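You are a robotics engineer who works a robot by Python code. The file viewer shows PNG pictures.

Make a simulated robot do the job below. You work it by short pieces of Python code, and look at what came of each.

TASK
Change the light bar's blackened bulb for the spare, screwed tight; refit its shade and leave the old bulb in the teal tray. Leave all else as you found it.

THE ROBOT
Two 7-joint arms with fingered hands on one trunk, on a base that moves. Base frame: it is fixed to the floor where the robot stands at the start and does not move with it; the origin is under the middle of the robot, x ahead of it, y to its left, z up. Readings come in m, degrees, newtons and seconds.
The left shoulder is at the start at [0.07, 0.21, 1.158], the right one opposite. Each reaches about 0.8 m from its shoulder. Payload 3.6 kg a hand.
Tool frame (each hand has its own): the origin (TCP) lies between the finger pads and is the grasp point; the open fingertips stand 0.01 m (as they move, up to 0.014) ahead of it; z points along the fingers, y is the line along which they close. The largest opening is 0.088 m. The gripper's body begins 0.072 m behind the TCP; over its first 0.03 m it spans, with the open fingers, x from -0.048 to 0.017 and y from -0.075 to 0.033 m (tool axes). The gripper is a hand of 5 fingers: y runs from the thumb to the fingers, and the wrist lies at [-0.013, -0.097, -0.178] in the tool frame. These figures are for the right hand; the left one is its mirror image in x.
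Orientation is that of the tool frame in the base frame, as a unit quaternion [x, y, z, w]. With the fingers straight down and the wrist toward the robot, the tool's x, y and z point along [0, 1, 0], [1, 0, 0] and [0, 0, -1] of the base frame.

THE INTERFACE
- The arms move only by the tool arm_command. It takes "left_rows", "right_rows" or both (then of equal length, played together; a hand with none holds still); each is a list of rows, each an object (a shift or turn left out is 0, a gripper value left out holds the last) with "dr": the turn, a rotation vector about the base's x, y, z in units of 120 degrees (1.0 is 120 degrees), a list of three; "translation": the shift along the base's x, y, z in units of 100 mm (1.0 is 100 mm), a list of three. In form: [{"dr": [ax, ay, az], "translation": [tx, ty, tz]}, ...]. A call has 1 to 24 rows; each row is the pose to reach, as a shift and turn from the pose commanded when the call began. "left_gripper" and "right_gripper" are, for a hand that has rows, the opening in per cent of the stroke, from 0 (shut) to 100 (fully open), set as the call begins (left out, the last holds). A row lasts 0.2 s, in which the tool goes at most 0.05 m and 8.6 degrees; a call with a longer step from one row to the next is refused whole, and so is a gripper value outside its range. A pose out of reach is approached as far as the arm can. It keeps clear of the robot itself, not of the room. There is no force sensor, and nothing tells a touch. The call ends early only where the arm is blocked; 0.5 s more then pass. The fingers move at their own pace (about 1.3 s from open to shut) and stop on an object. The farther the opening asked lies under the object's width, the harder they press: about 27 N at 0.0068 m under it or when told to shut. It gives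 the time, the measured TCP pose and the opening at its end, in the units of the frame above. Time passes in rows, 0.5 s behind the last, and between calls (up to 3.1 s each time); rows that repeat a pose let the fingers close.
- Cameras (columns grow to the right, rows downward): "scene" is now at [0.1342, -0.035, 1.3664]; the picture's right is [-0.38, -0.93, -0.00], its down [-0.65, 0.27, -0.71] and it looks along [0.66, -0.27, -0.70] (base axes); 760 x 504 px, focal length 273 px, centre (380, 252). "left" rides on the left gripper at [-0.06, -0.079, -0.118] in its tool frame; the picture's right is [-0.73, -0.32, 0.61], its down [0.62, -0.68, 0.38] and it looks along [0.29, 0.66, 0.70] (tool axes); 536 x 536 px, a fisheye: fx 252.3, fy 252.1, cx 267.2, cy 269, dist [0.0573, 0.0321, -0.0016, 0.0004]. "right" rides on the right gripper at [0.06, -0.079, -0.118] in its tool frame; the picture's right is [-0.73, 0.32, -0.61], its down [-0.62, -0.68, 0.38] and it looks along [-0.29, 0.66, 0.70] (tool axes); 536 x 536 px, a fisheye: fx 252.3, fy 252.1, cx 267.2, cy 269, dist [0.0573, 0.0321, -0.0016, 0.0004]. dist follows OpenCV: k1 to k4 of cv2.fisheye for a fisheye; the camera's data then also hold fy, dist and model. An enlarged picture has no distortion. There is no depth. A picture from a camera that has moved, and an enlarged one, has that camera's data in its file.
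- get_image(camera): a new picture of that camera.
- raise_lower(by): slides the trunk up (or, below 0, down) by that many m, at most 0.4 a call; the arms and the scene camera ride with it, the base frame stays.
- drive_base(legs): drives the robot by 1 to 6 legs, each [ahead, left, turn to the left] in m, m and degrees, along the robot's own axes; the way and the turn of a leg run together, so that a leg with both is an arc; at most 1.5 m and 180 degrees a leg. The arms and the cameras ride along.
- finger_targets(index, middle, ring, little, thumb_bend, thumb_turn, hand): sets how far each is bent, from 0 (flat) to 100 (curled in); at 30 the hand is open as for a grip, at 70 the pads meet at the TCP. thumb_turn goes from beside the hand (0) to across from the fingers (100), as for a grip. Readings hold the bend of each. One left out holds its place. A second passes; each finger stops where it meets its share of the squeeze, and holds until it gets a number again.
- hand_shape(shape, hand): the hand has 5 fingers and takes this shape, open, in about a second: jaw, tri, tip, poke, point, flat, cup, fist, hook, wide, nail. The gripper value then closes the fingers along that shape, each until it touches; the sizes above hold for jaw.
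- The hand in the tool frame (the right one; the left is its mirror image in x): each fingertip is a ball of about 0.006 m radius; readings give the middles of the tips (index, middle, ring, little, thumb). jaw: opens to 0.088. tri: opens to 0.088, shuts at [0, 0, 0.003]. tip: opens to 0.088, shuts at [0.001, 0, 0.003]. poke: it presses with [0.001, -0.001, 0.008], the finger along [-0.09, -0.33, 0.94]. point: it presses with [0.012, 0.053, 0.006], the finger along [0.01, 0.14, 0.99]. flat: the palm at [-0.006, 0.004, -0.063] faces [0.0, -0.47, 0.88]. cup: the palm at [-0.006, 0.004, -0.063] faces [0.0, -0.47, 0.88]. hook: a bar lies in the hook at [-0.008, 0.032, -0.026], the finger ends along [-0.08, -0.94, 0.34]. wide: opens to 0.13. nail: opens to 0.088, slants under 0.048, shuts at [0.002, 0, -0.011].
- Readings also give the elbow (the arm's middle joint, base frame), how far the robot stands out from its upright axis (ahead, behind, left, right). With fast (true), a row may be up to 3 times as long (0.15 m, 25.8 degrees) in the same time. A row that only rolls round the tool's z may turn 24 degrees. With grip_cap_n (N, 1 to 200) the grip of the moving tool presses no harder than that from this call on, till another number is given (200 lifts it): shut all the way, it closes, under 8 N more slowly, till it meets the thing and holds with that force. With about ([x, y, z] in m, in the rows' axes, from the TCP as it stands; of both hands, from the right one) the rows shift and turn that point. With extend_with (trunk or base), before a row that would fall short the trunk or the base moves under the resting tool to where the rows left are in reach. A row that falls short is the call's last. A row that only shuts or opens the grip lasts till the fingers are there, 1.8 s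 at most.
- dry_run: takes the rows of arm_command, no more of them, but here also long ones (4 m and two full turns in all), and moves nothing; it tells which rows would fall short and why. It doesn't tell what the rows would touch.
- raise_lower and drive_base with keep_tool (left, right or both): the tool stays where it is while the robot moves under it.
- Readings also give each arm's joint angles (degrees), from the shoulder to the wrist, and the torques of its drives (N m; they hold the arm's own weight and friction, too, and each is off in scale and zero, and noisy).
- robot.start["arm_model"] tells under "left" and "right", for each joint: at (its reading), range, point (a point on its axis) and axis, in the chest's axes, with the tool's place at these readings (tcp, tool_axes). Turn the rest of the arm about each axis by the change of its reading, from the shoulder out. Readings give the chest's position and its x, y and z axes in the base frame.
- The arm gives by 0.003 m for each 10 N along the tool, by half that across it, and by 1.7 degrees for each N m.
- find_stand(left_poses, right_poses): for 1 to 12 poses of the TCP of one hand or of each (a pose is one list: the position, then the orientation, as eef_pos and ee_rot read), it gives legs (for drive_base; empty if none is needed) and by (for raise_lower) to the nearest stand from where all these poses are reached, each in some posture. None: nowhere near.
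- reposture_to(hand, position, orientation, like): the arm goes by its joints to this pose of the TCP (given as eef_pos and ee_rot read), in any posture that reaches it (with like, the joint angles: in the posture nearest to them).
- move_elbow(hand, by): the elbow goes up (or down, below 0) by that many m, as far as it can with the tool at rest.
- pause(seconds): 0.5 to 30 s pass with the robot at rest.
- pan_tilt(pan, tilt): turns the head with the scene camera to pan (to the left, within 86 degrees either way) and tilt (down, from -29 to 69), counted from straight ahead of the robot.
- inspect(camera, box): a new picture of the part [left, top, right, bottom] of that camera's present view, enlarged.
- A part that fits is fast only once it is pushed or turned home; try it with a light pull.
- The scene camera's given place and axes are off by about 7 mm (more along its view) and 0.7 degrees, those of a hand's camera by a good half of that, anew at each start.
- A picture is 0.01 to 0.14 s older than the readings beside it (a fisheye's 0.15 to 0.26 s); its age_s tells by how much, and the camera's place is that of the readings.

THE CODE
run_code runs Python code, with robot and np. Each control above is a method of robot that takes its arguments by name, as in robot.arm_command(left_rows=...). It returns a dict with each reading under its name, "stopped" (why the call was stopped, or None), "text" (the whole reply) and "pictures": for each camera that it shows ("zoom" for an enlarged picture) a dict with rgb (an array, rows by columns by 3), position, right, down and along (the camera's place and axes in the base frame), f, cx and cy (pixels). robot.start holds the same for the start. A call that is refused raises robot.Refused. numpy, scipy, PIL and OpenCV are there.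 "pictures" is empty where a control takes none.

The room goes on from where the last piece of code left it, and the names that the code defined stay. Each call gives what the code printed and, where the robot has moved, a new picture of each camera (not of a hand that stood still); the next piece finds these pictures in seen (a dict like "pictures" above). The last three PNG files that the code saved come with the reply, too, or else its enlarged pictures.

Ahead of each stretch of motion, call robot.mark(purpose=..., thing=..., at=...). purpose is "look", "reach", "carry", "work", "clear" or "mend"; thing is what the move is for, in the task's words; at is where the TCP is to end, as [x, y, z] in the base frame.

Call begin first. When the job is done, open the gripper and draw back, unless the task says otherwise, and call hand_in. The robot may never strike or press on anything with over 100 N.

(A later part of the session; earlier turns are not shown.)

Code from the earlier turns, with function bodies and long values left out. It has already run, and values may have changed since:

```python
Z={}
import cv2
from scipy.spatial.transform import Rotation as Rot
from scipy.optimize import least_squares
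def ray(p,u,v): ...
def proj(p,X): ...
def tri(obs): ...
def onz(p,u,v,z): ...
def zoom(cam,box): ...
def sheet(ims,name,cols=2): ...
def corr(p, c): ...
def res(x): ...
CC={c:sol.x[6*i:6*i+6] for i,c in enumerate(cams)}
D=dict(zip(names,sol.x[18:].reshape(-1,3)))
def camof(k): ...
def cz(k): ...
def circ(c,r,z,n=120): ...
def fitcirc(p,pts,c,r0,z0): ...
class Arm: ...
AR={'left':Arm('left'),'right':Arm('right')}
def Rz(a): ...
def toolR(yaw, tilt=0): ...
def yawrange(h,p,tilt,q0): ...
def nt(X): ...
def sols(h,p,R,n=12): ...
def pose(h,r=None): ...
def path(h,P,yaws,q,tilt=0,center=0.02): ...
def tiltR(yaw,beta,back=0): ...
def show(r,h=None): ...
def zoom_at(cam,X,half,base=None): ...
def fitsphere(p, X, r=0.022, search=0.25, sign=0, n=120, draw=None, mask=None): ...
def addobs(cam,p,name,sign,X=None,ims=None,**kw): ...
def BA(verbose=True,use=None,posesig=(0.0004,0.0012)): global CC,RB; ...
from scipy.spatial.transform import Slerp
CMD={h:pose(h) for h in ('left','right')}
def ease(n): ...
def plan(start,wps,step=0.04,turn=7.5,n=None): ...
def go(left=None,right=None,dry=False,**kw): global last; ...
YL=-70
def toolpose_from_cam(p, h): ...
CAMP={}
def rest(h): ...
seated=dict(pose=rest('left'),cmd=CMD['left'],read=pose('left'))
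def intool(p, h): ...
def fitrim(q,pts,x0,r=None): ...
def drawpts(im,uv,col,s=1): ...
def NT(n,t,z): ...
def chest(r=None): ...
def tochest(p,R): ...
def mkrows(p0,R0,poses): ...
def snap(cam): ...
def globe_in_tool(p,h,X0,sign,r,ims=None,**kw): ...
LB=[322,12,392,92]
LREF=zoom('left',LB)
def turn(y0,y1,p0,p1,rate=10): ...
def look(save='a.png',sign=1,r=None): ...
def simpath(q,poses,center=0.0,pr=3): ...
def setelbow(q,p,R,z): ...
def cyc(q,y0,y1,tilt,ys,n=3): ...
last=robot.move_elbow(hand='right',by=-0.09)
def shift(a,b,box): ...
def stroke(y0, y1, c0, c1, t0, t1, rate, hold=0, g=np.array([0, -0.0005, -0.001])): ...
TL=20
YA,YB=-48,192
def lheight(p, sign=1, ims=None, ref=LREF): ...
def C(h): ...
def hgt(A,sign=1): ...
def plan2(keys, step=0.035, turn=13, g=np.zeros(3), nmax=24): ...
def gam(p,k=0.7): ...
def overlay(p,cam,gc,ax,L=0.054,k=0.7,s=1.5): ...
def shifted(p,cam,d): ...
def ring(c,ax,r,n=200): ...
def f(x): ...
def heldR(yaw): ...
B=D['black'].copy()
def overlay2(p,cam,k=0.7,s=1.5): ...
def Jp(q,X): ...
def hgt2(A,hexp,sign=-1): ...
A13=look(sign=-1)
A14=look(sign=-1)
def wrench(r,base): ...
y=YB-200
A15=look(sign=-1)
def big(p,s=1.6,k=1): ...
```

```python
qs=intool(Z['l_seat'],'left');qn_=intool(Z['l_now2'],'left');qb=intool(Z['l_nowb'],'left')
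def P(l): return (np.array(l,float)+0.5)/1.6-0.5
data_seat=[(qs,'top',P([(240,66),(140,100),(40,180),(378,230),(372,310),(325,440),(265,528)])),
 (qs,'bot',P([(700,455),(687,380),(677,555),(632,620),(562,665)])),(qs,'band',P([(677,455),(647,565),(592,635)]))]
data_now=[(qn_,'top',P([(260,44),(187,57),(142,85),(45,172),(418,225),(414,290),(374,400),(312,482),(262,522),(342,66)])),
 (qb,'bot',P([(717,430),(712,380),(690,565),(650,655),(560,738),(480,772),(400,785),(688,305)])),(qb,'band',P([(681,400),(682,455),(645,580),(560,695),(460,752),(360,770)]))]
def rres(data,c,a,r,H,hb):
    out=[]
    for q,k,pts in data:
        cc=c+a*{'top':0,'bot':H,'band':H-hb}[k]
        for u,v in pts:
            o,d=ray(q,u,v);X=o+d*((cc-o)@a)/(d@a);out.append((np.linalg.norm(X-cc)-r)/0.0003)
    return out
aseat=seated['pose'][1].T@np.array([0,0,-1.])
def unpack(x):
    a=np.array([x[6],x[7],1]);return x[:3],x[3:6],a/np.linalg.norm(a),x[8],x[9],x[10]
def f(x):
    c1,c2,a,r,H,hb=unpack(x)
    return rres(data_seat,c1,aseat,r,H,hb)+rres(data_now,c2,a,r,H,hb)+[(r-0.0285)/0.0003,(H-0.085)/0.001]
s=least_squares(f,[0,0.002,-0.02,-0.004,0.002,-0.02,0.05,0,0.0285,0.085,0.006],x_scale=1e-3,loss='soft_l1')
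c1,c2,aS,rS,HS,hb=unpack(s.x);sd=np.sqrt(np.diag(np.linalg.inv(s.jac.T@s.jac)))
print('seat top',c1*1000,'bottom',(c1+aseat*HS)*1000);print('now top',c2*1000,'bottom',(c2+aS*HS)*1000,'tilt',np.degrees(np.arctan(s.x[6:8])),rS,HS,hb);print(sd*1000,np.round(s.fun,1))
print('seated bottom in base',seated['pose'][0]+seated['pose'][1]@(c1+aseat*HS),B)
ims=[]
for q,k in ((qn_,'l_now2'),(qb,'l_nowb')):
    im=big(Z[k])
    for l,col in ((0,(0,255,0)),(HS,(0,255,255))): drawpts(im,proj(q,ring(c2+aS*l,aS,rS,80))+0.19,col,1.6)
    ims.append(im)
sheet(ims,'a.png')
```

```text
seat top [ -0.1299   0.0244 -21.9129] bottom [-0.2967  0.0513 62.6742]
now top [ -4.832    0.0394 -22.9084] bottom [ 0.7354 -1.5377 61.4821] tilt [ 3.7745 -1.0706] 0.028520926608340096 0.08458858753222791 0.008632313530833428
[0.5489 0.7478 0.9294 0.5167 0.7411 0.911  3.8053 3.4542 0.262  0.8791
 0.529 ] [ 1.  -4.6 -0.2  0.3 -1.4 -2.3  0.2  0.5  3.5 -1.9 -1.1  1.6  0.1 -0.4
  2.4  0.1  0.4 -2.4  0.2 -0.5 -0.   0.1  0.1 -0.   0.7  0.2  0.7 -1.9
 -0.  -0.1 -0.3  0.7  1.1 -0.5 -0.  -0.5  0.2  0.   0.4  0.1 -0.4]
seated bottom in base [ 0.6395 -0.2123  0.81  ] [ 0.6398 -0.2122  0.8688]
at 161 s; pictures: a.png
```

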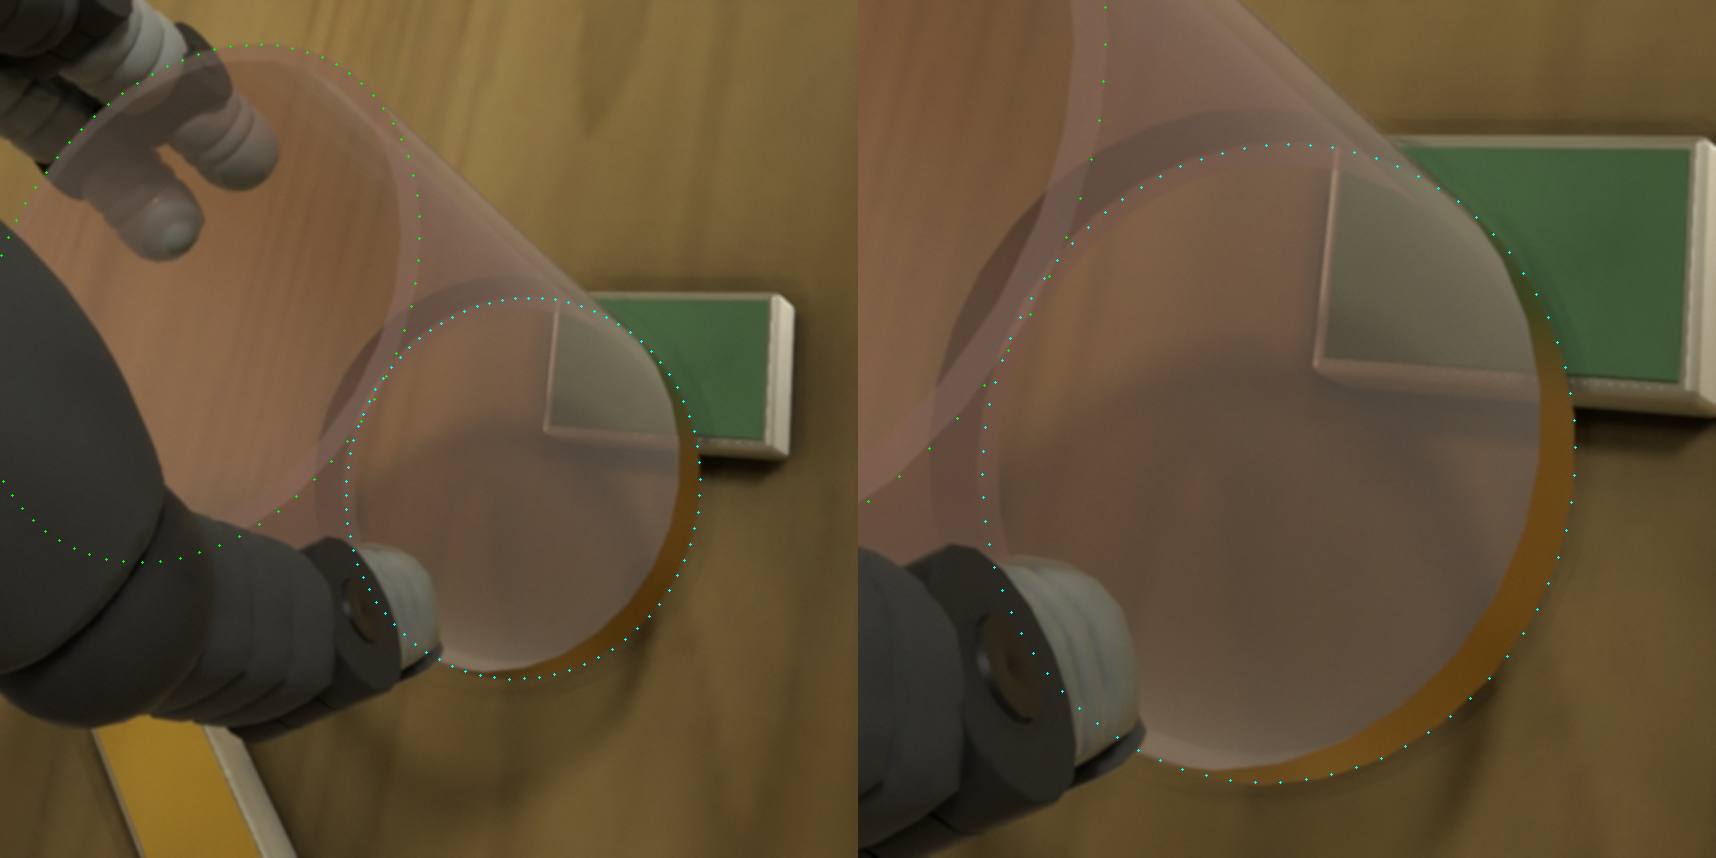

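```python
p0,R0=CMD['right'];y=YB-220
RP=NT(-0.01,-0.27,0.99)
keys=[(p0,y,TL,0),(p0+[0,0,0.05],y+2,TL,0),(NT(0,-0.06,0.965),y+12,17,0),(RP,0,10,0)]
ps=[(p0,R0)]*2+plan2(keys,step=0.035,turn=7)
r=go(right=ps,dry=True)
FIXL=Rot.align_vectors([[0,0,1.]],[aS])[0].as_matrix();RL=toolR(YL)@FIXL;bot=c2+aS*HS;print(RL@aS)
def shadepose(X): return (np.array(X)-RL@bot,RL)
pl=plan(CMD['left'],[shadepose(NT(0,0.325,0.875)),shadepose(NT(0,0.24,0.915)),shadepose(NT(0,0.12,0.928)),shadepose(NT(0,0.02,0.918)),shadepose(NT(0,0,0.902))],step=0.03)
print(np.array([nt(p+R@bot) for p,R in pl]).round(3))
if 'every row' in r['text']:
    robot.mark(purpose='clear',thing='the spare bulb',at=[float(x) for x in RP])
    go(right=ps,right_gripper=85)
    Lf=zoom('left',LB);print('spare height',hgt2((None,Lf),0.6))
    Sf=zoom('scene',[280,300,440,406])
    sheet([LREF['rgb'],Lf['rgb'],Sf['rgb']],'a.png',3)
    r=go(left=pl,dry=True)
```

```text
every row is in reach
[-0. -0. -1.]
[[ 0.     0.349  0.821]
 [ 0.     0.343  0.842]
 [ 0.     0.33   0.869]
 [ 0.     0.309  0.889]
 [ 0.     0.283  0.902]
 [ 0.     0.255  0.912]
 [-0.     0.226  0.917]
 [ 0.     0.197  0.922]
 [-0.     0.168  0.925]
 [-0.     0.139  0.928]
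 [-0.     0.11   0.928]
 [-0.     0.081  0.927]
 [-0.     0.052  0.924]
 [-0.     0.023  0.919]
 [-0.     0.005  0.907]
 [ 0.     0.     0.902]]
right rows 14 at [ 0.5163 -0.453   0.9906] err mm [-0.4 -0.3  0.6] rot err [0.17 0.06 0.07] w 0.075
   q [93.8, 92.7, -104.1, 116.4, 86.0, -53.9, -1.4] tq [5.88, -0.85, 5.77, 0.21, -0.02, 0.36, 0.12] bend [36.0, 36.0, 95.0, 96.0, 36.0, 98.0]
spare height 1.07
every row is in reach
at 166 s; pictures: scene, right
```

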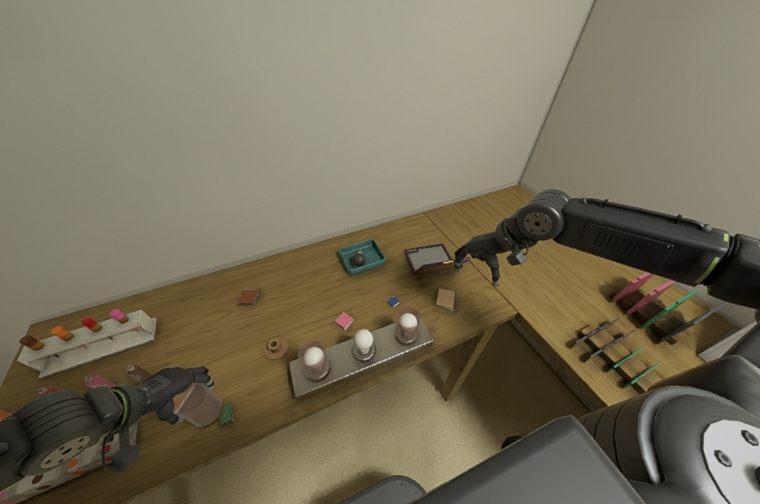

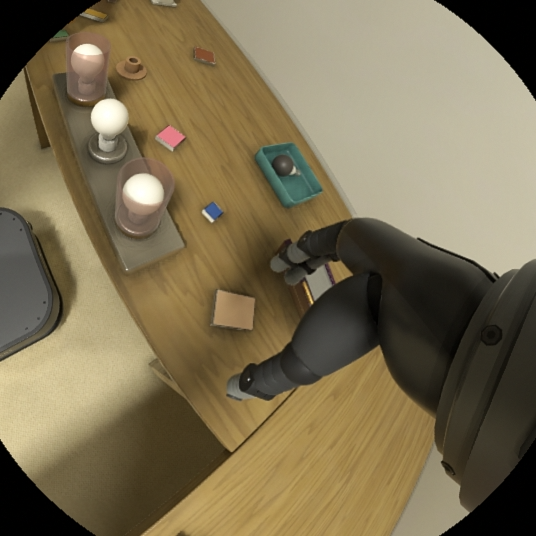

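```python
ims=[];out={}
for cam,hf in (('right',34),('scene',32)):
    dirs={}
    for nm in ('L','black','R'):
        p=zoom_at(cam,D[nm],hf);q=corr(p,CC[cam]);im=p['rgb'].copy();ff=fitsphere(q,D[nm],r=RB[0],sign=-1,draw=im,search=0.15);dirs[nm]=ff['d'];ims.append(im)
        o=q['position'];X=o+ff['d']*((D[nm]-o)@ff['d']);print(cam,nm,'off mm',((X-D[nm])*1000).round(1),'n',ff['n'])
    nrm=np.cross(dirs['L'],dirs['R']);nrm/=np.linalg.norm(nrm)
    print(cam,'middle bulb above the line of its neighbours, mm',(dirs['black']@nrm)*np.linalg.norm(D['black']-o)/nrm[2]*1000)
sheet(ims[:3],'a.png',3)
sheet([cv2.resize(gam(x)[230:430,190:350],None,fx=4,fy=4,interpolation=cv2.INTER_CUBIC) for x in (LREF,Lf)],'b.png',2)
```

```text
right L off mm [-0.8  2.1  1.7] n 92
right black off mm [-0.6  2.2  1.2] n 111
right R off mm [-0.5  2.4  0.5] n 120
right middle bulb above the line of its neighbours, mm 0.030032073456304917
scene L off mm [-0.1  0.  -0.1] n 108
scene black off mm [-0.1  0.1 -0.1] n 91
scene R off mm [-0.1  0.2 -0.1] n 108
scene middle bulb above the line of its neighbours, mm 0.022197252112580418
at 166 s; pictures: a.png, b.png
```

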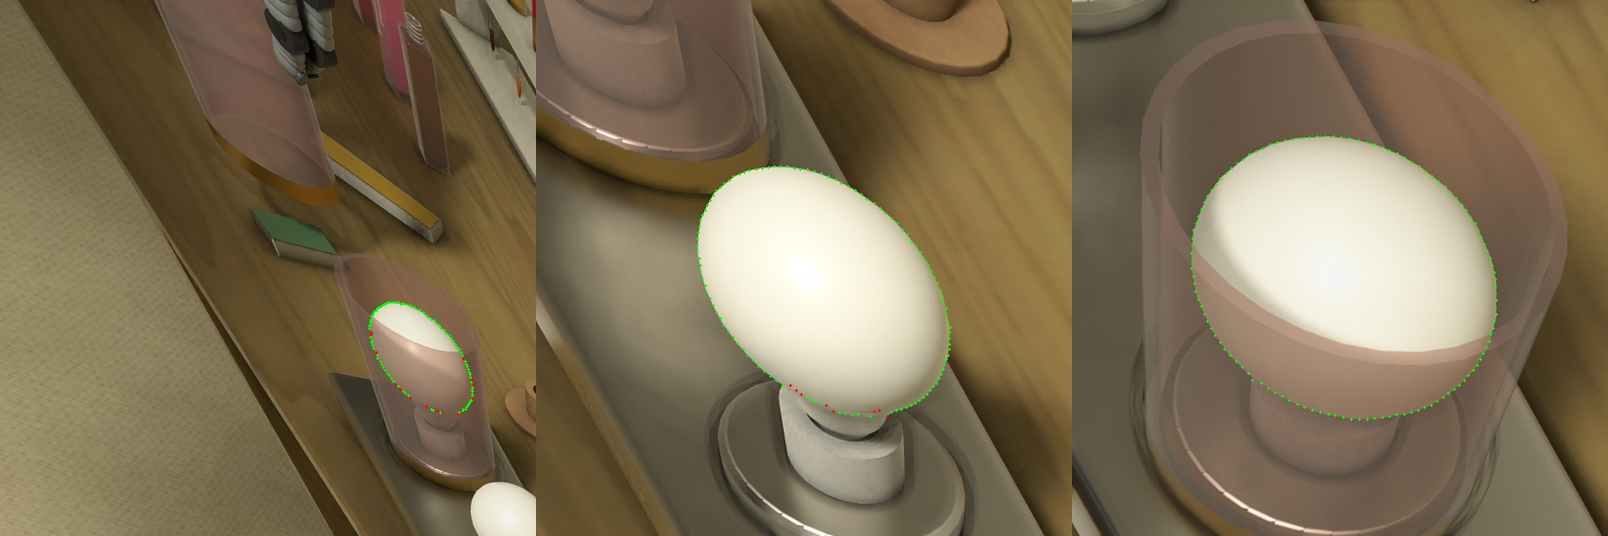

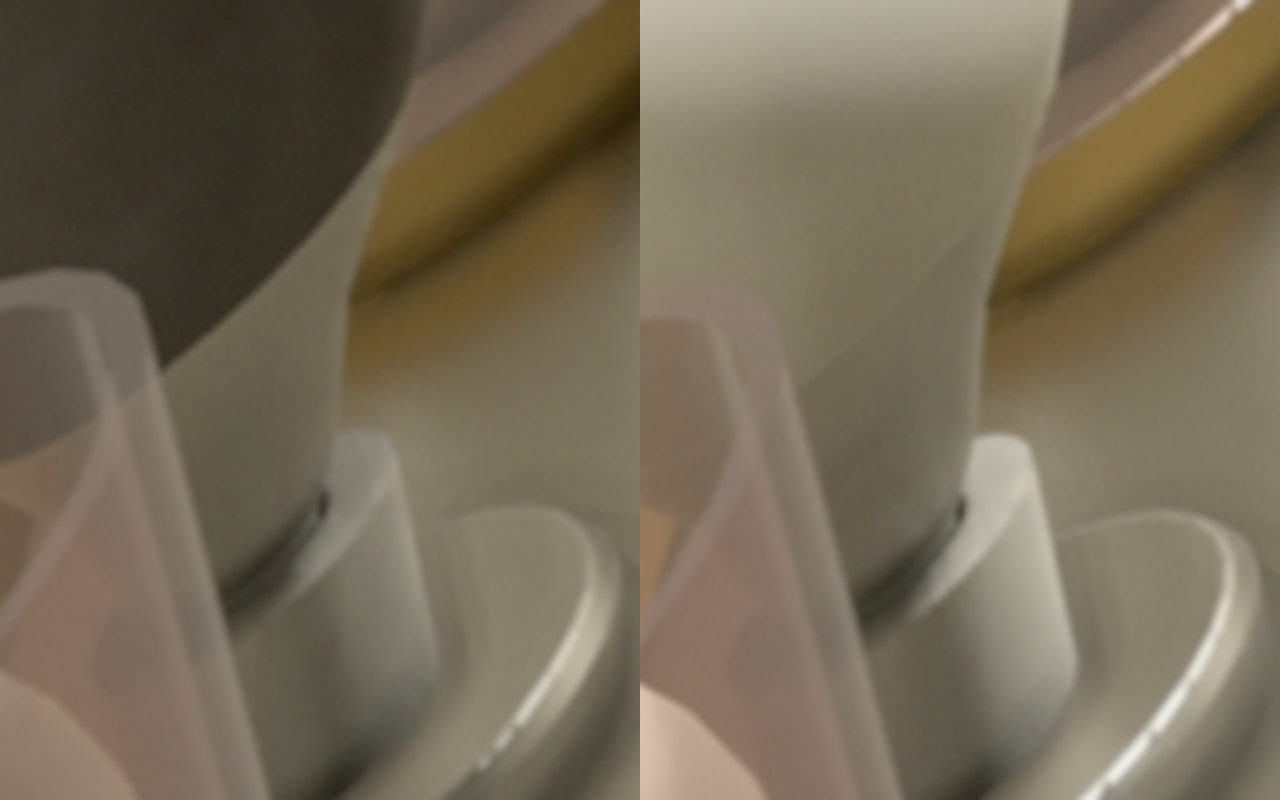

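```python
robot.mark(purpose='carry',thing='the shade back over the new bulb',at=[float(x) for x in shadepose(NT(0,0,0.81))[0]])
go(left=pl)
def shadecheck():
    pp,RR=rest('left');b=pp+RR@bot;a=RR@aS;print('bottom',b,'off mm',((b-B)[:2]*1000).round(1),'axis',a)
    ims=[]
    for cam,box in (('left',[255,265,385,395]),('right',None),('scene',[325,305,405,375])):
        p=zoom(cam,box) if box else zoom_at('right',(b+np.array([B[0],B[1],0.83]))/2,48,base=snap('right'))
        q=corr(p,CC[cam]);im=big(p,1.5,0.8)
        drawpts(im,proj(q,ring(b,a,rS,60))+.17,(0,255,255),1.5);drawpts(im,proj(q,ring(b-a*HS,a,rS,60))+.17,(0,255,0),1.5)
        drawpts(im,proj(q,circ(B,0.0245,0.8185,60))+.17,(255,0,255),1.5)
        d=B-q['position'];dist=np.linalg.norm(d);d/=dist;al=np.arcsin(RB[0]/dist)
        drawpts(im,proj(q,ring(q['position']+d*np.cos(al),d,np.sin(al),60))+.17,(255,0,0),1.5)
        ims.append(im)
    sheet(ims[:2],'a.png');sheet(ims[2:],'b.png',1)
shadecheck()
```

```text
left rows 16 at [ 0.6433 -0.2114  0.9646] err mm [0.2 0.  1.2] rot err [-0.12  0.    0.17] w 0.049
   q [84.6, 14.7, -102.6, 109.9, 46.5, -55.3, 67.0] tq [19.0, -0.03, 3.98, 0.56, -0.2, 0.21, -0.11] bend [46.0, 47.0, 100.0, 100.0, 49.0, 100.0]
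bottom [ 0.6386 -0.2136  0.9034] off mm [-1.3 -1.4] axis [ 0.0025 -0.0031 -1.    ]
at 171 s; pictures: scene, left, a.png, b.png
```

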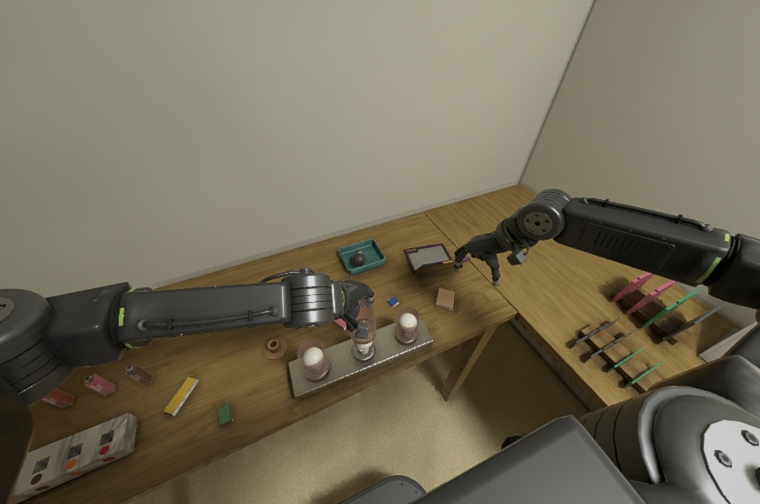

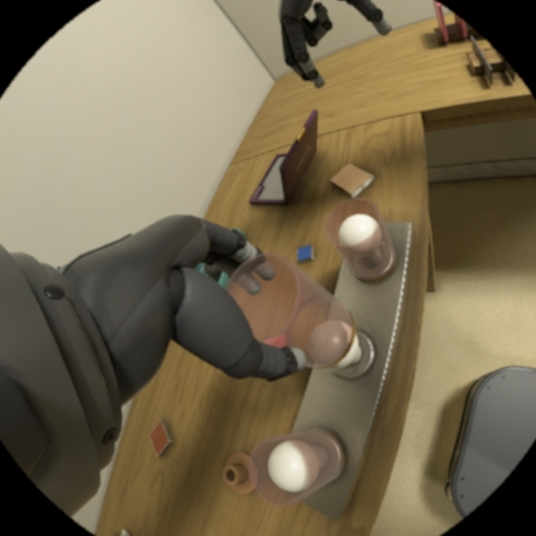

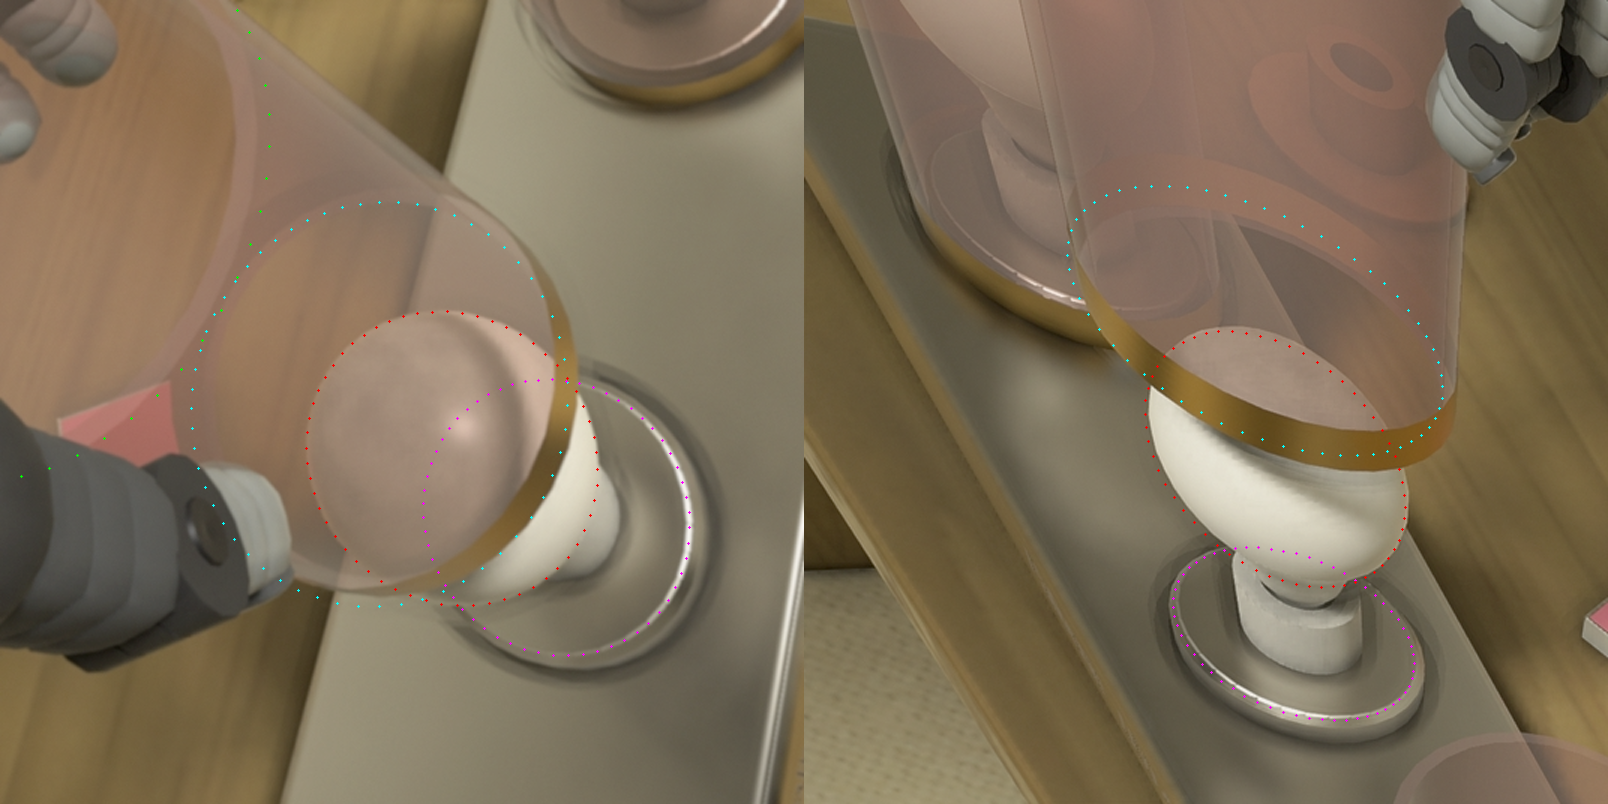

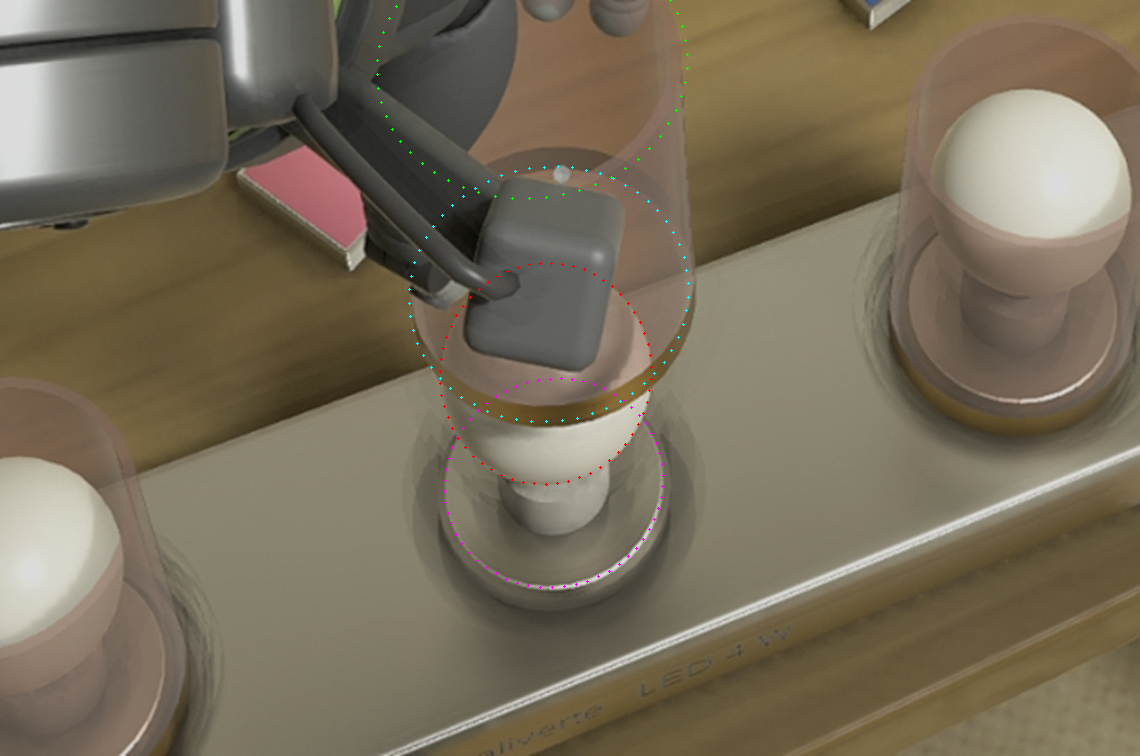

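```python
Z['l_h']=zoom('left',[225,245,375,395]);Z['l_hb']=zoom('left',[275,285,365,375])
sheet([big(Z['l_h']),big(Z['l_hb'])],'a.png')
```

```text
at 171 s; pictures: a.png
```

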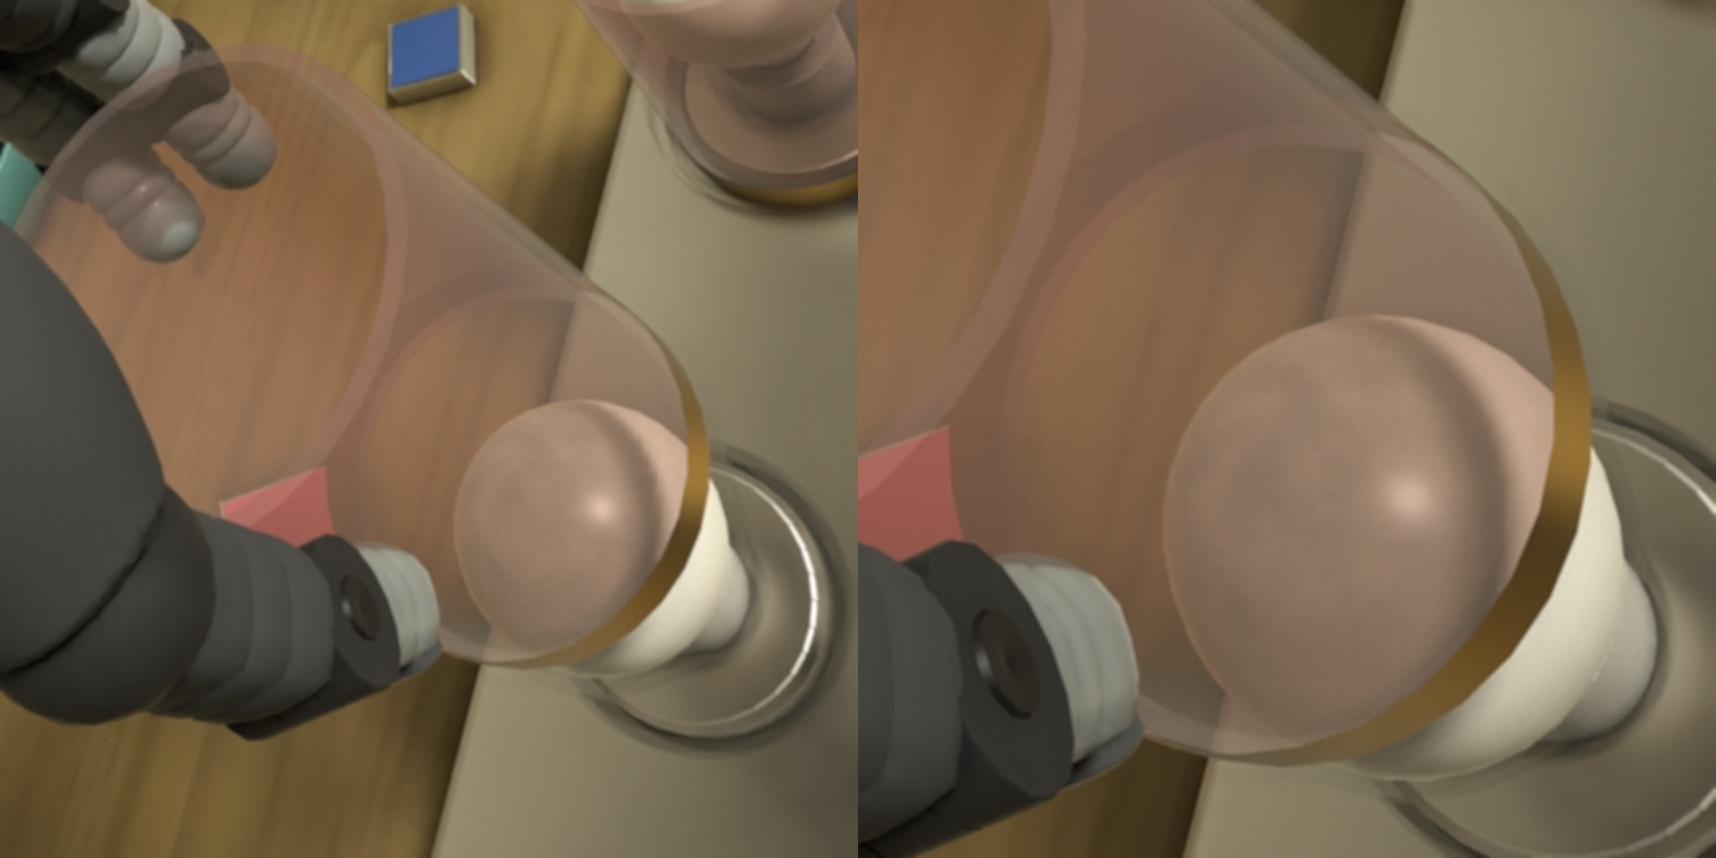

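```python
def fitshade(data):
    def f(x):
        a=np.array([x[3],x[4],1]);return rres(data,x[:3],a/np.linalg.norm(a),rS,HS,hb)+[(x[2]+0.0225)/0.0005]
    s=least_squares(f,[-0.004,0,-0.022,0.03,0],x_scale=1e-3,loss='soft_l1');a=np.array([s.x[3],s.x[4],1]);a/=np.linalg.norm(a)
    print('top',s.x[:3]*1000,'bottom',(s.x[:3]+a*HS)*1000,'tilt',np.degrees(s.x[3:]),np.round(s.fun,1));return s.x[:3],a
c2,aS=fitshade([(qn_,'top',P([(250,45),(185,55),(135,86),(45,172),(408,215),(404,262),(385,345),(345,425),(335,70)])),
 (qb,'bot',P([(733,400),(730,490),(697,595),(652,660),(552,740),(432,767),(717,325)])),(qb,'band',P([(696,420),(687,490),(647,585),(562,685),(482,735),(687,320)]))])
bot=c2+aS*HS
shadecheck()
```

```text
top [ -3.9331   0.8093 -22.5199] bottom [-1.3386 -1.1503 62.0062] tilt [ 1.7587 -1.3283] [-0.5  0.8 -1.5  0.6  0.9 -0.1 -0.1 -0.1 -0.1  0.2  0.2  0.5  0.2  0.6
  0.1  0.3 -0.4 -0.2 -0.9 -0.9  0.   0.1 -0. ]
bottom [ 0.6367 -0.2147  0.903 ] off mm [-3.1 -2.5] axis [-0.0321 -0.0108 -0.9994]
at 171 s; pictures: a.png, b.png
```

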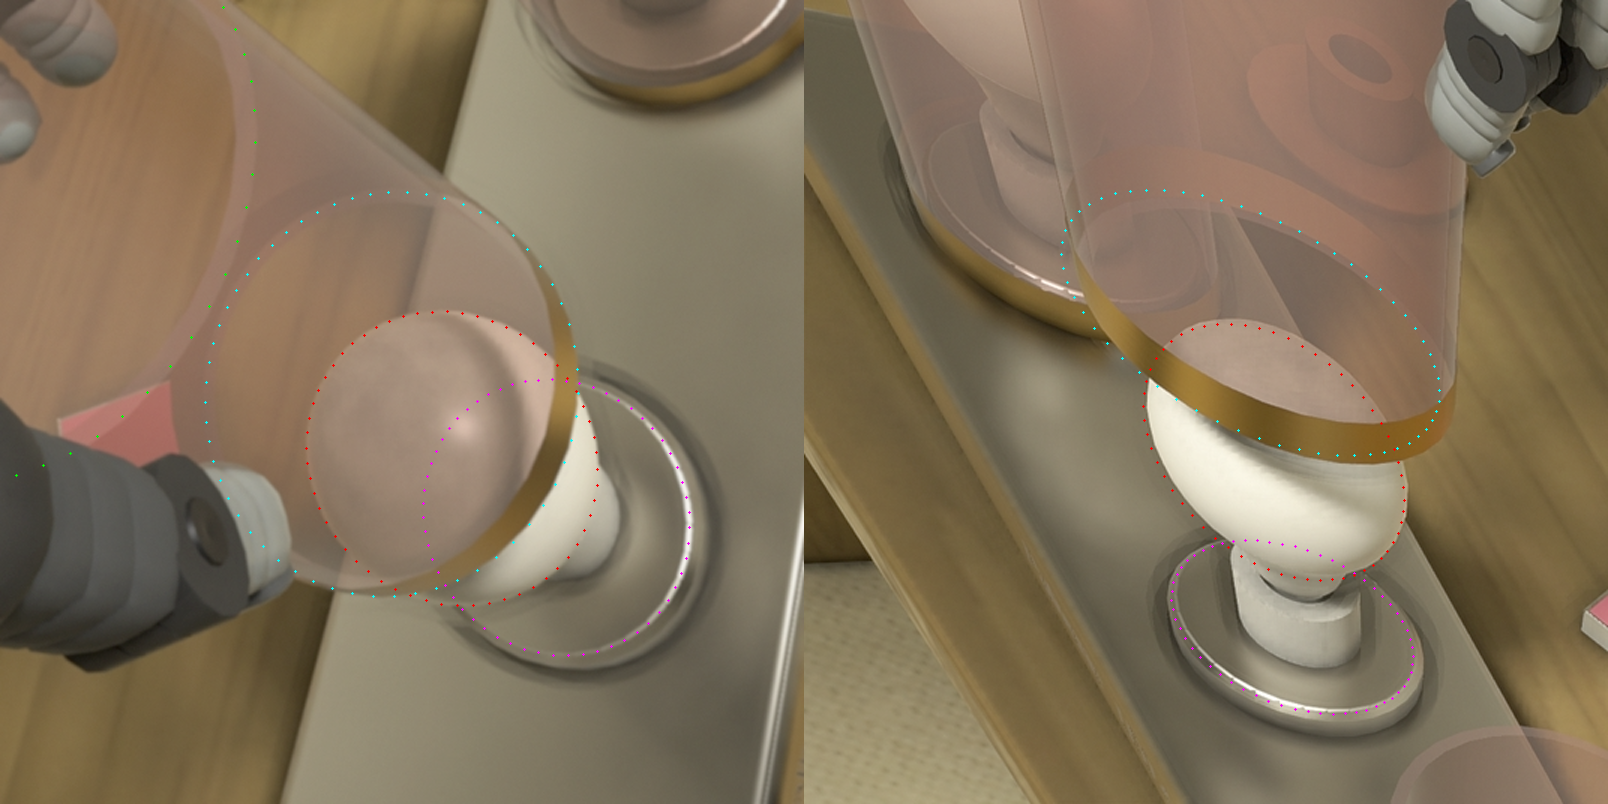

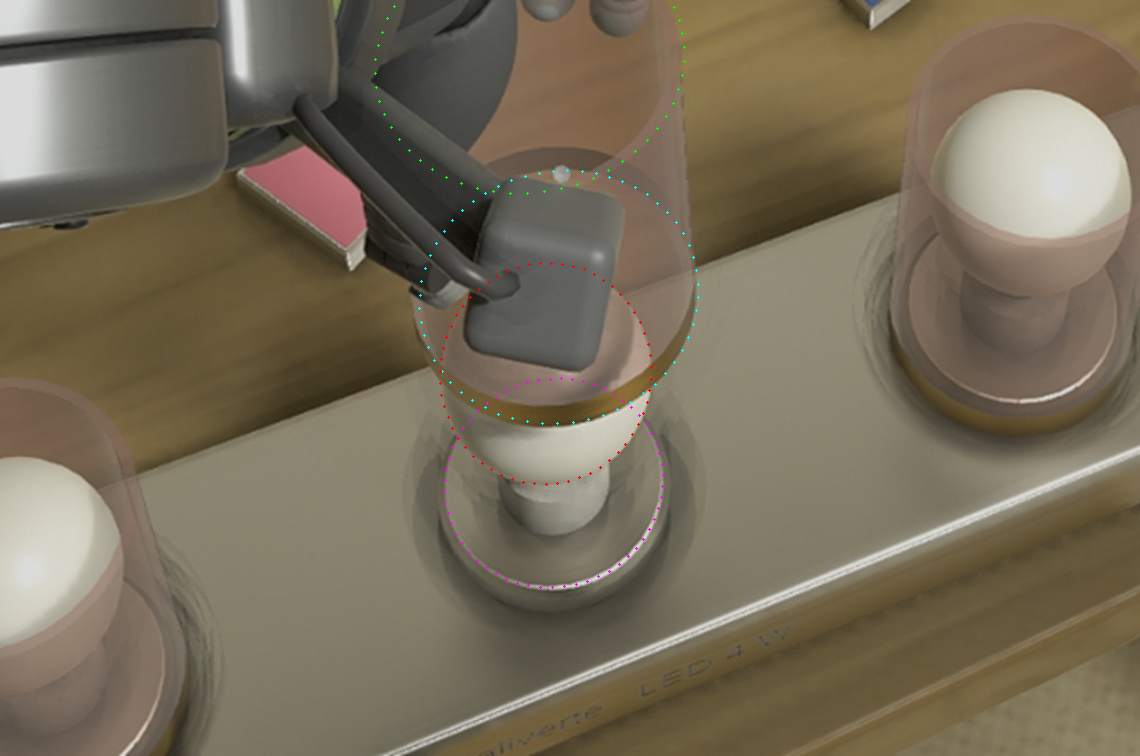

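```python
pp,RR=rest('left')
vray=bot-CAMP['left'];vray/=np.linalg.norm(vray);bot=bot+vray*0.0015
bnow=pp+RR@bot+[0,0.0005,0];print(bnow)
p0,R0=CMD['left'];bcmd=p0+R0@bot;bias=bnow-bcmd;print('bias',bias*1000)
FIXL=Rot.align_vectors([[0,0,1.]],[aS])[0].as_matrix();RL=toolR(YL)@FIXL
bias=bias*[0.8,0.8,0.5]
def shadepose(X): return (np.array(X)-bias-RL@bot,RL)
pl=[shadepose([B[0],B[1],z]) for z in (0.899,0.892,0.881,0.868,0.854,0.841,0.831,0.826)]
pl[0]=((pl[0][0]+p0-[0,0,0.002])/2,Slerp([0,1],Rot.from_matrix([R0,RL]))(0.5).as_matrix())
go(left=pl)
shadecheck()
```

```text
[ 0.6373 -0.2147  0.9016]
bias [-1.2635 -0.9108  1.3543]
left rows 8 at [ 0.6411 -0.2098  0.8892] err mm [-2.1 -0.1  0.6] rot err [-0.22 -0.05 -0.07] w 0.049
   q [76.1, 12.8, -107.9, 104.2, 34.3, -52.2, 69.6] tq [17.37, -1.95, 3.91, 0.95, -0.33, 0.15, 0.06] bend [46.0, 47.0, 100.0, 100.0, 49.0, 100.0]
bottom [ 0.6402 -0.2114  0.8241] off mm [0.3 0.9] axis [ 0.0029 -0.0066 -1.0001]
at 173 s; pictures: scene, left, a.png, b.png
```

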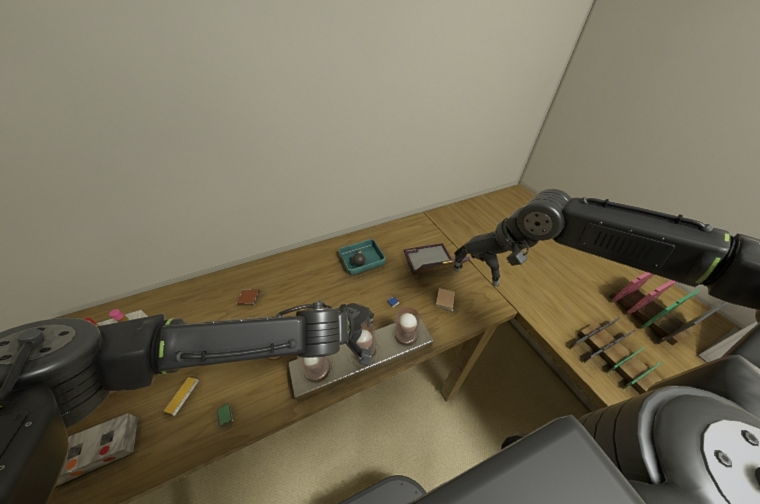

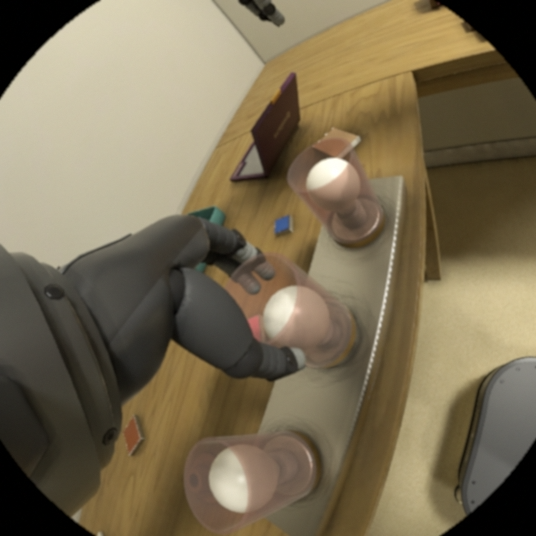

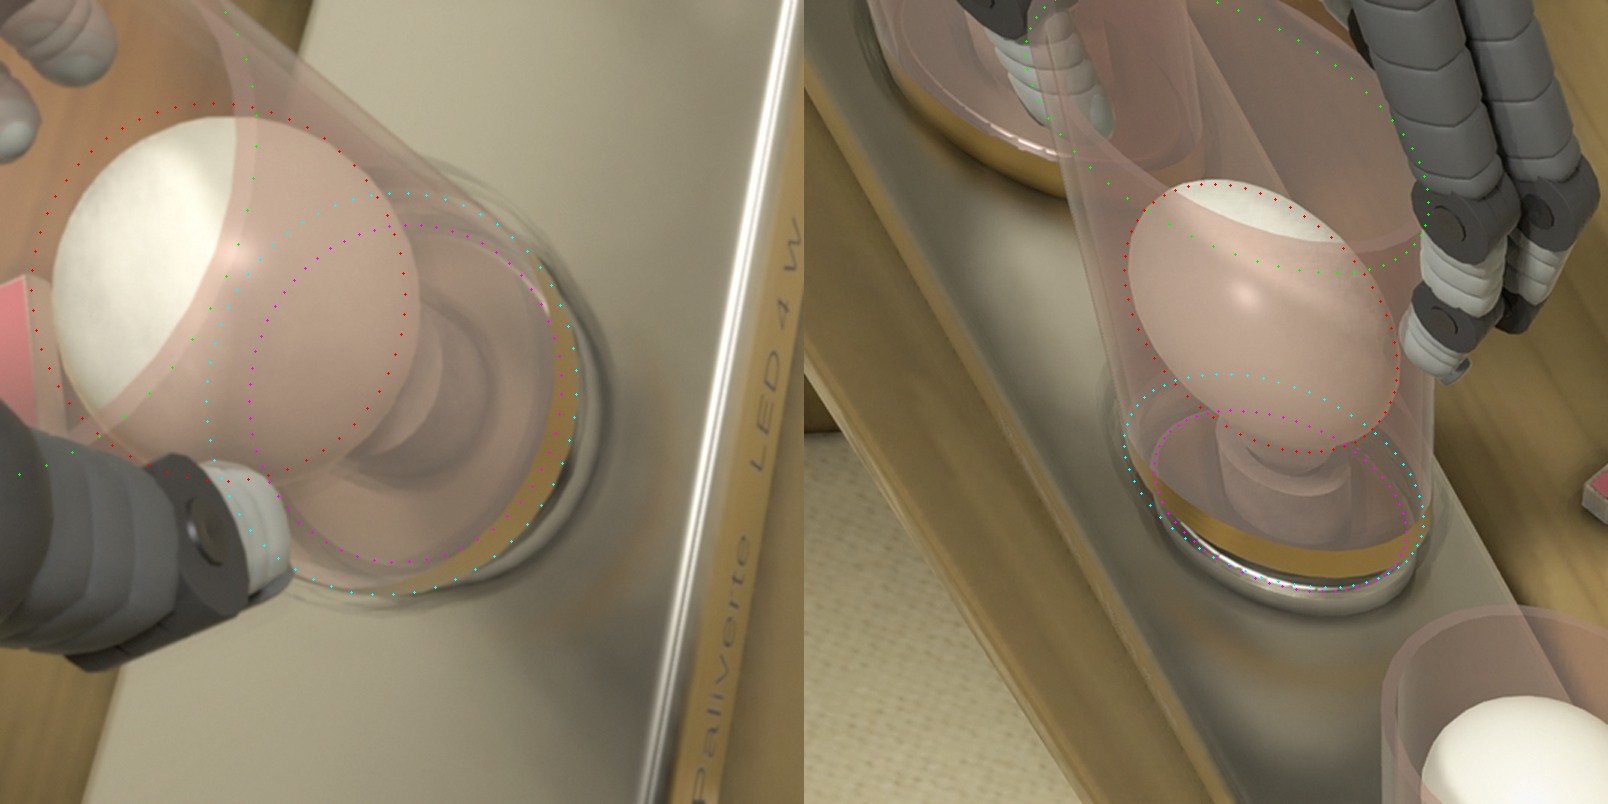

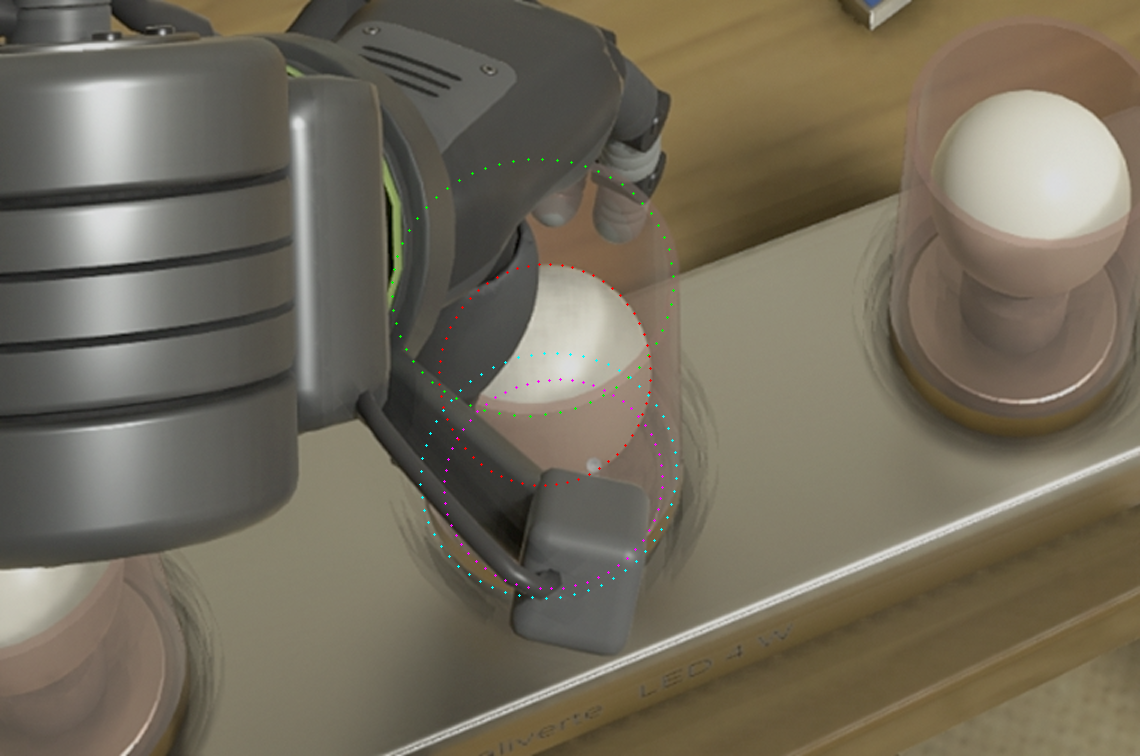

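```python
pp,RR=rest('left');b=pp+RR@bot;a=RR@aS
pl_=zoom('left',[255,265,385,395]);pr_=zoom_at('right',(b+np.array([B[0],B[1],0.83]))/2,48,base=snap('right'))
# where the bulb is in the left tool frame, straight from this picture
pb=zoom('left',[225,245,375,395]);ims=[]
gL,ff=globe_in_tool(pb,'left',RR.T@(B-pp),-1,RB[0],ims,search=0.15);print('bulb in tool',gL*1000,'by readings',RR.T@(B-pp)*1000,ff['n'])
collarT=gL+RR.T@np.array([0,0,0.8185-B[2]]);d=RR@(bot-collarT);print('left cam: rim minus collar top, mm',d*1000)
qr=corr(pr_,CC['right']);pts=(np.array([(1160,505),(1215,548),(1270,570),(1330,578),(1385,572),(1420,548),(1432,520),(1135,475)],float)-[804+3,-3])/1.5
def f(x):
    uv=proj(qr,ring(x*1e-3+b,a,rS,1500));return [np.linalg.norm(uv-p,axis=1).min() for p in pts]+[(b[1]+x[1]*1e-3-B[1])/0.0006]
s=least_squares(f,[0.1,-0.5,2],diff_step=None,x_scale=1);print('right cam',(b+s.x*1e-3-[B[0],B[1],0.8185])*1000,np.round(s.fun,1))
sheet(ims,'a.png',1)
```

```text
bulb in tool [-2.7392  1.0724 22.5801] by readings [-2.8652  1.4651 18.7563] 109
left cam: rim minus collar top, mm [0.4242 0.5956 9.4723]
right cam [-0.5144 -0.9069  9.4559] [ 0.2  0.3  0.6  1.6  0.4  1.4  1.8  2.3 -1.5]
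at 173 s; pictures: a.png
```

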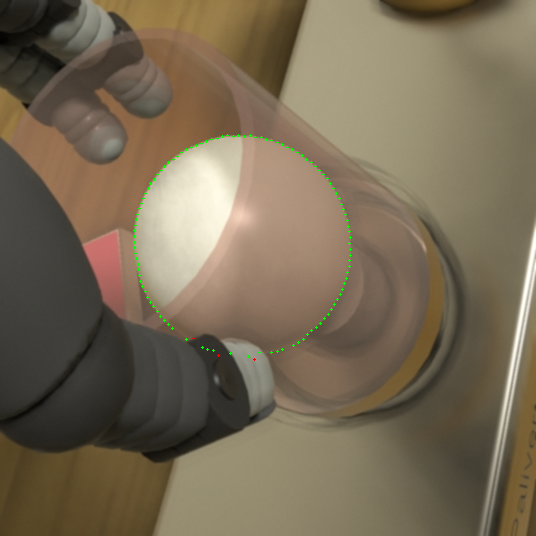

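```python
p0,R0=CMD['left']
go(left=[(p0-[0,0,z],R0) for z in (0.003,0.007,0.010,0.013,0.016,0.0185,0.020)])
shadecheck()
```

```text
left rows 7 at [ 0.6428 -0.2098  0.8732] err mm [-0.4 -0.1  4.6] rot err [-0.48  0.14 -0.07] w 0.0486
   q [73.8, 12.4, -108.4, 102.1, 32.1, -51.0, 69.5] tq [11.59, -1.26, 1.46, -0.05, 0.28, -0.14, -0.16] bend [46.0, 48.0, 100.0, 100.0, 49.0, 100.0]
bottom [ 0.6395 -0.2125  0.8097] off mm [-0.3 -0.3] axis [ 0.002  -0.0079 -0.9999]
at 174 s; pictures: scene, left, a.png, b.png
```

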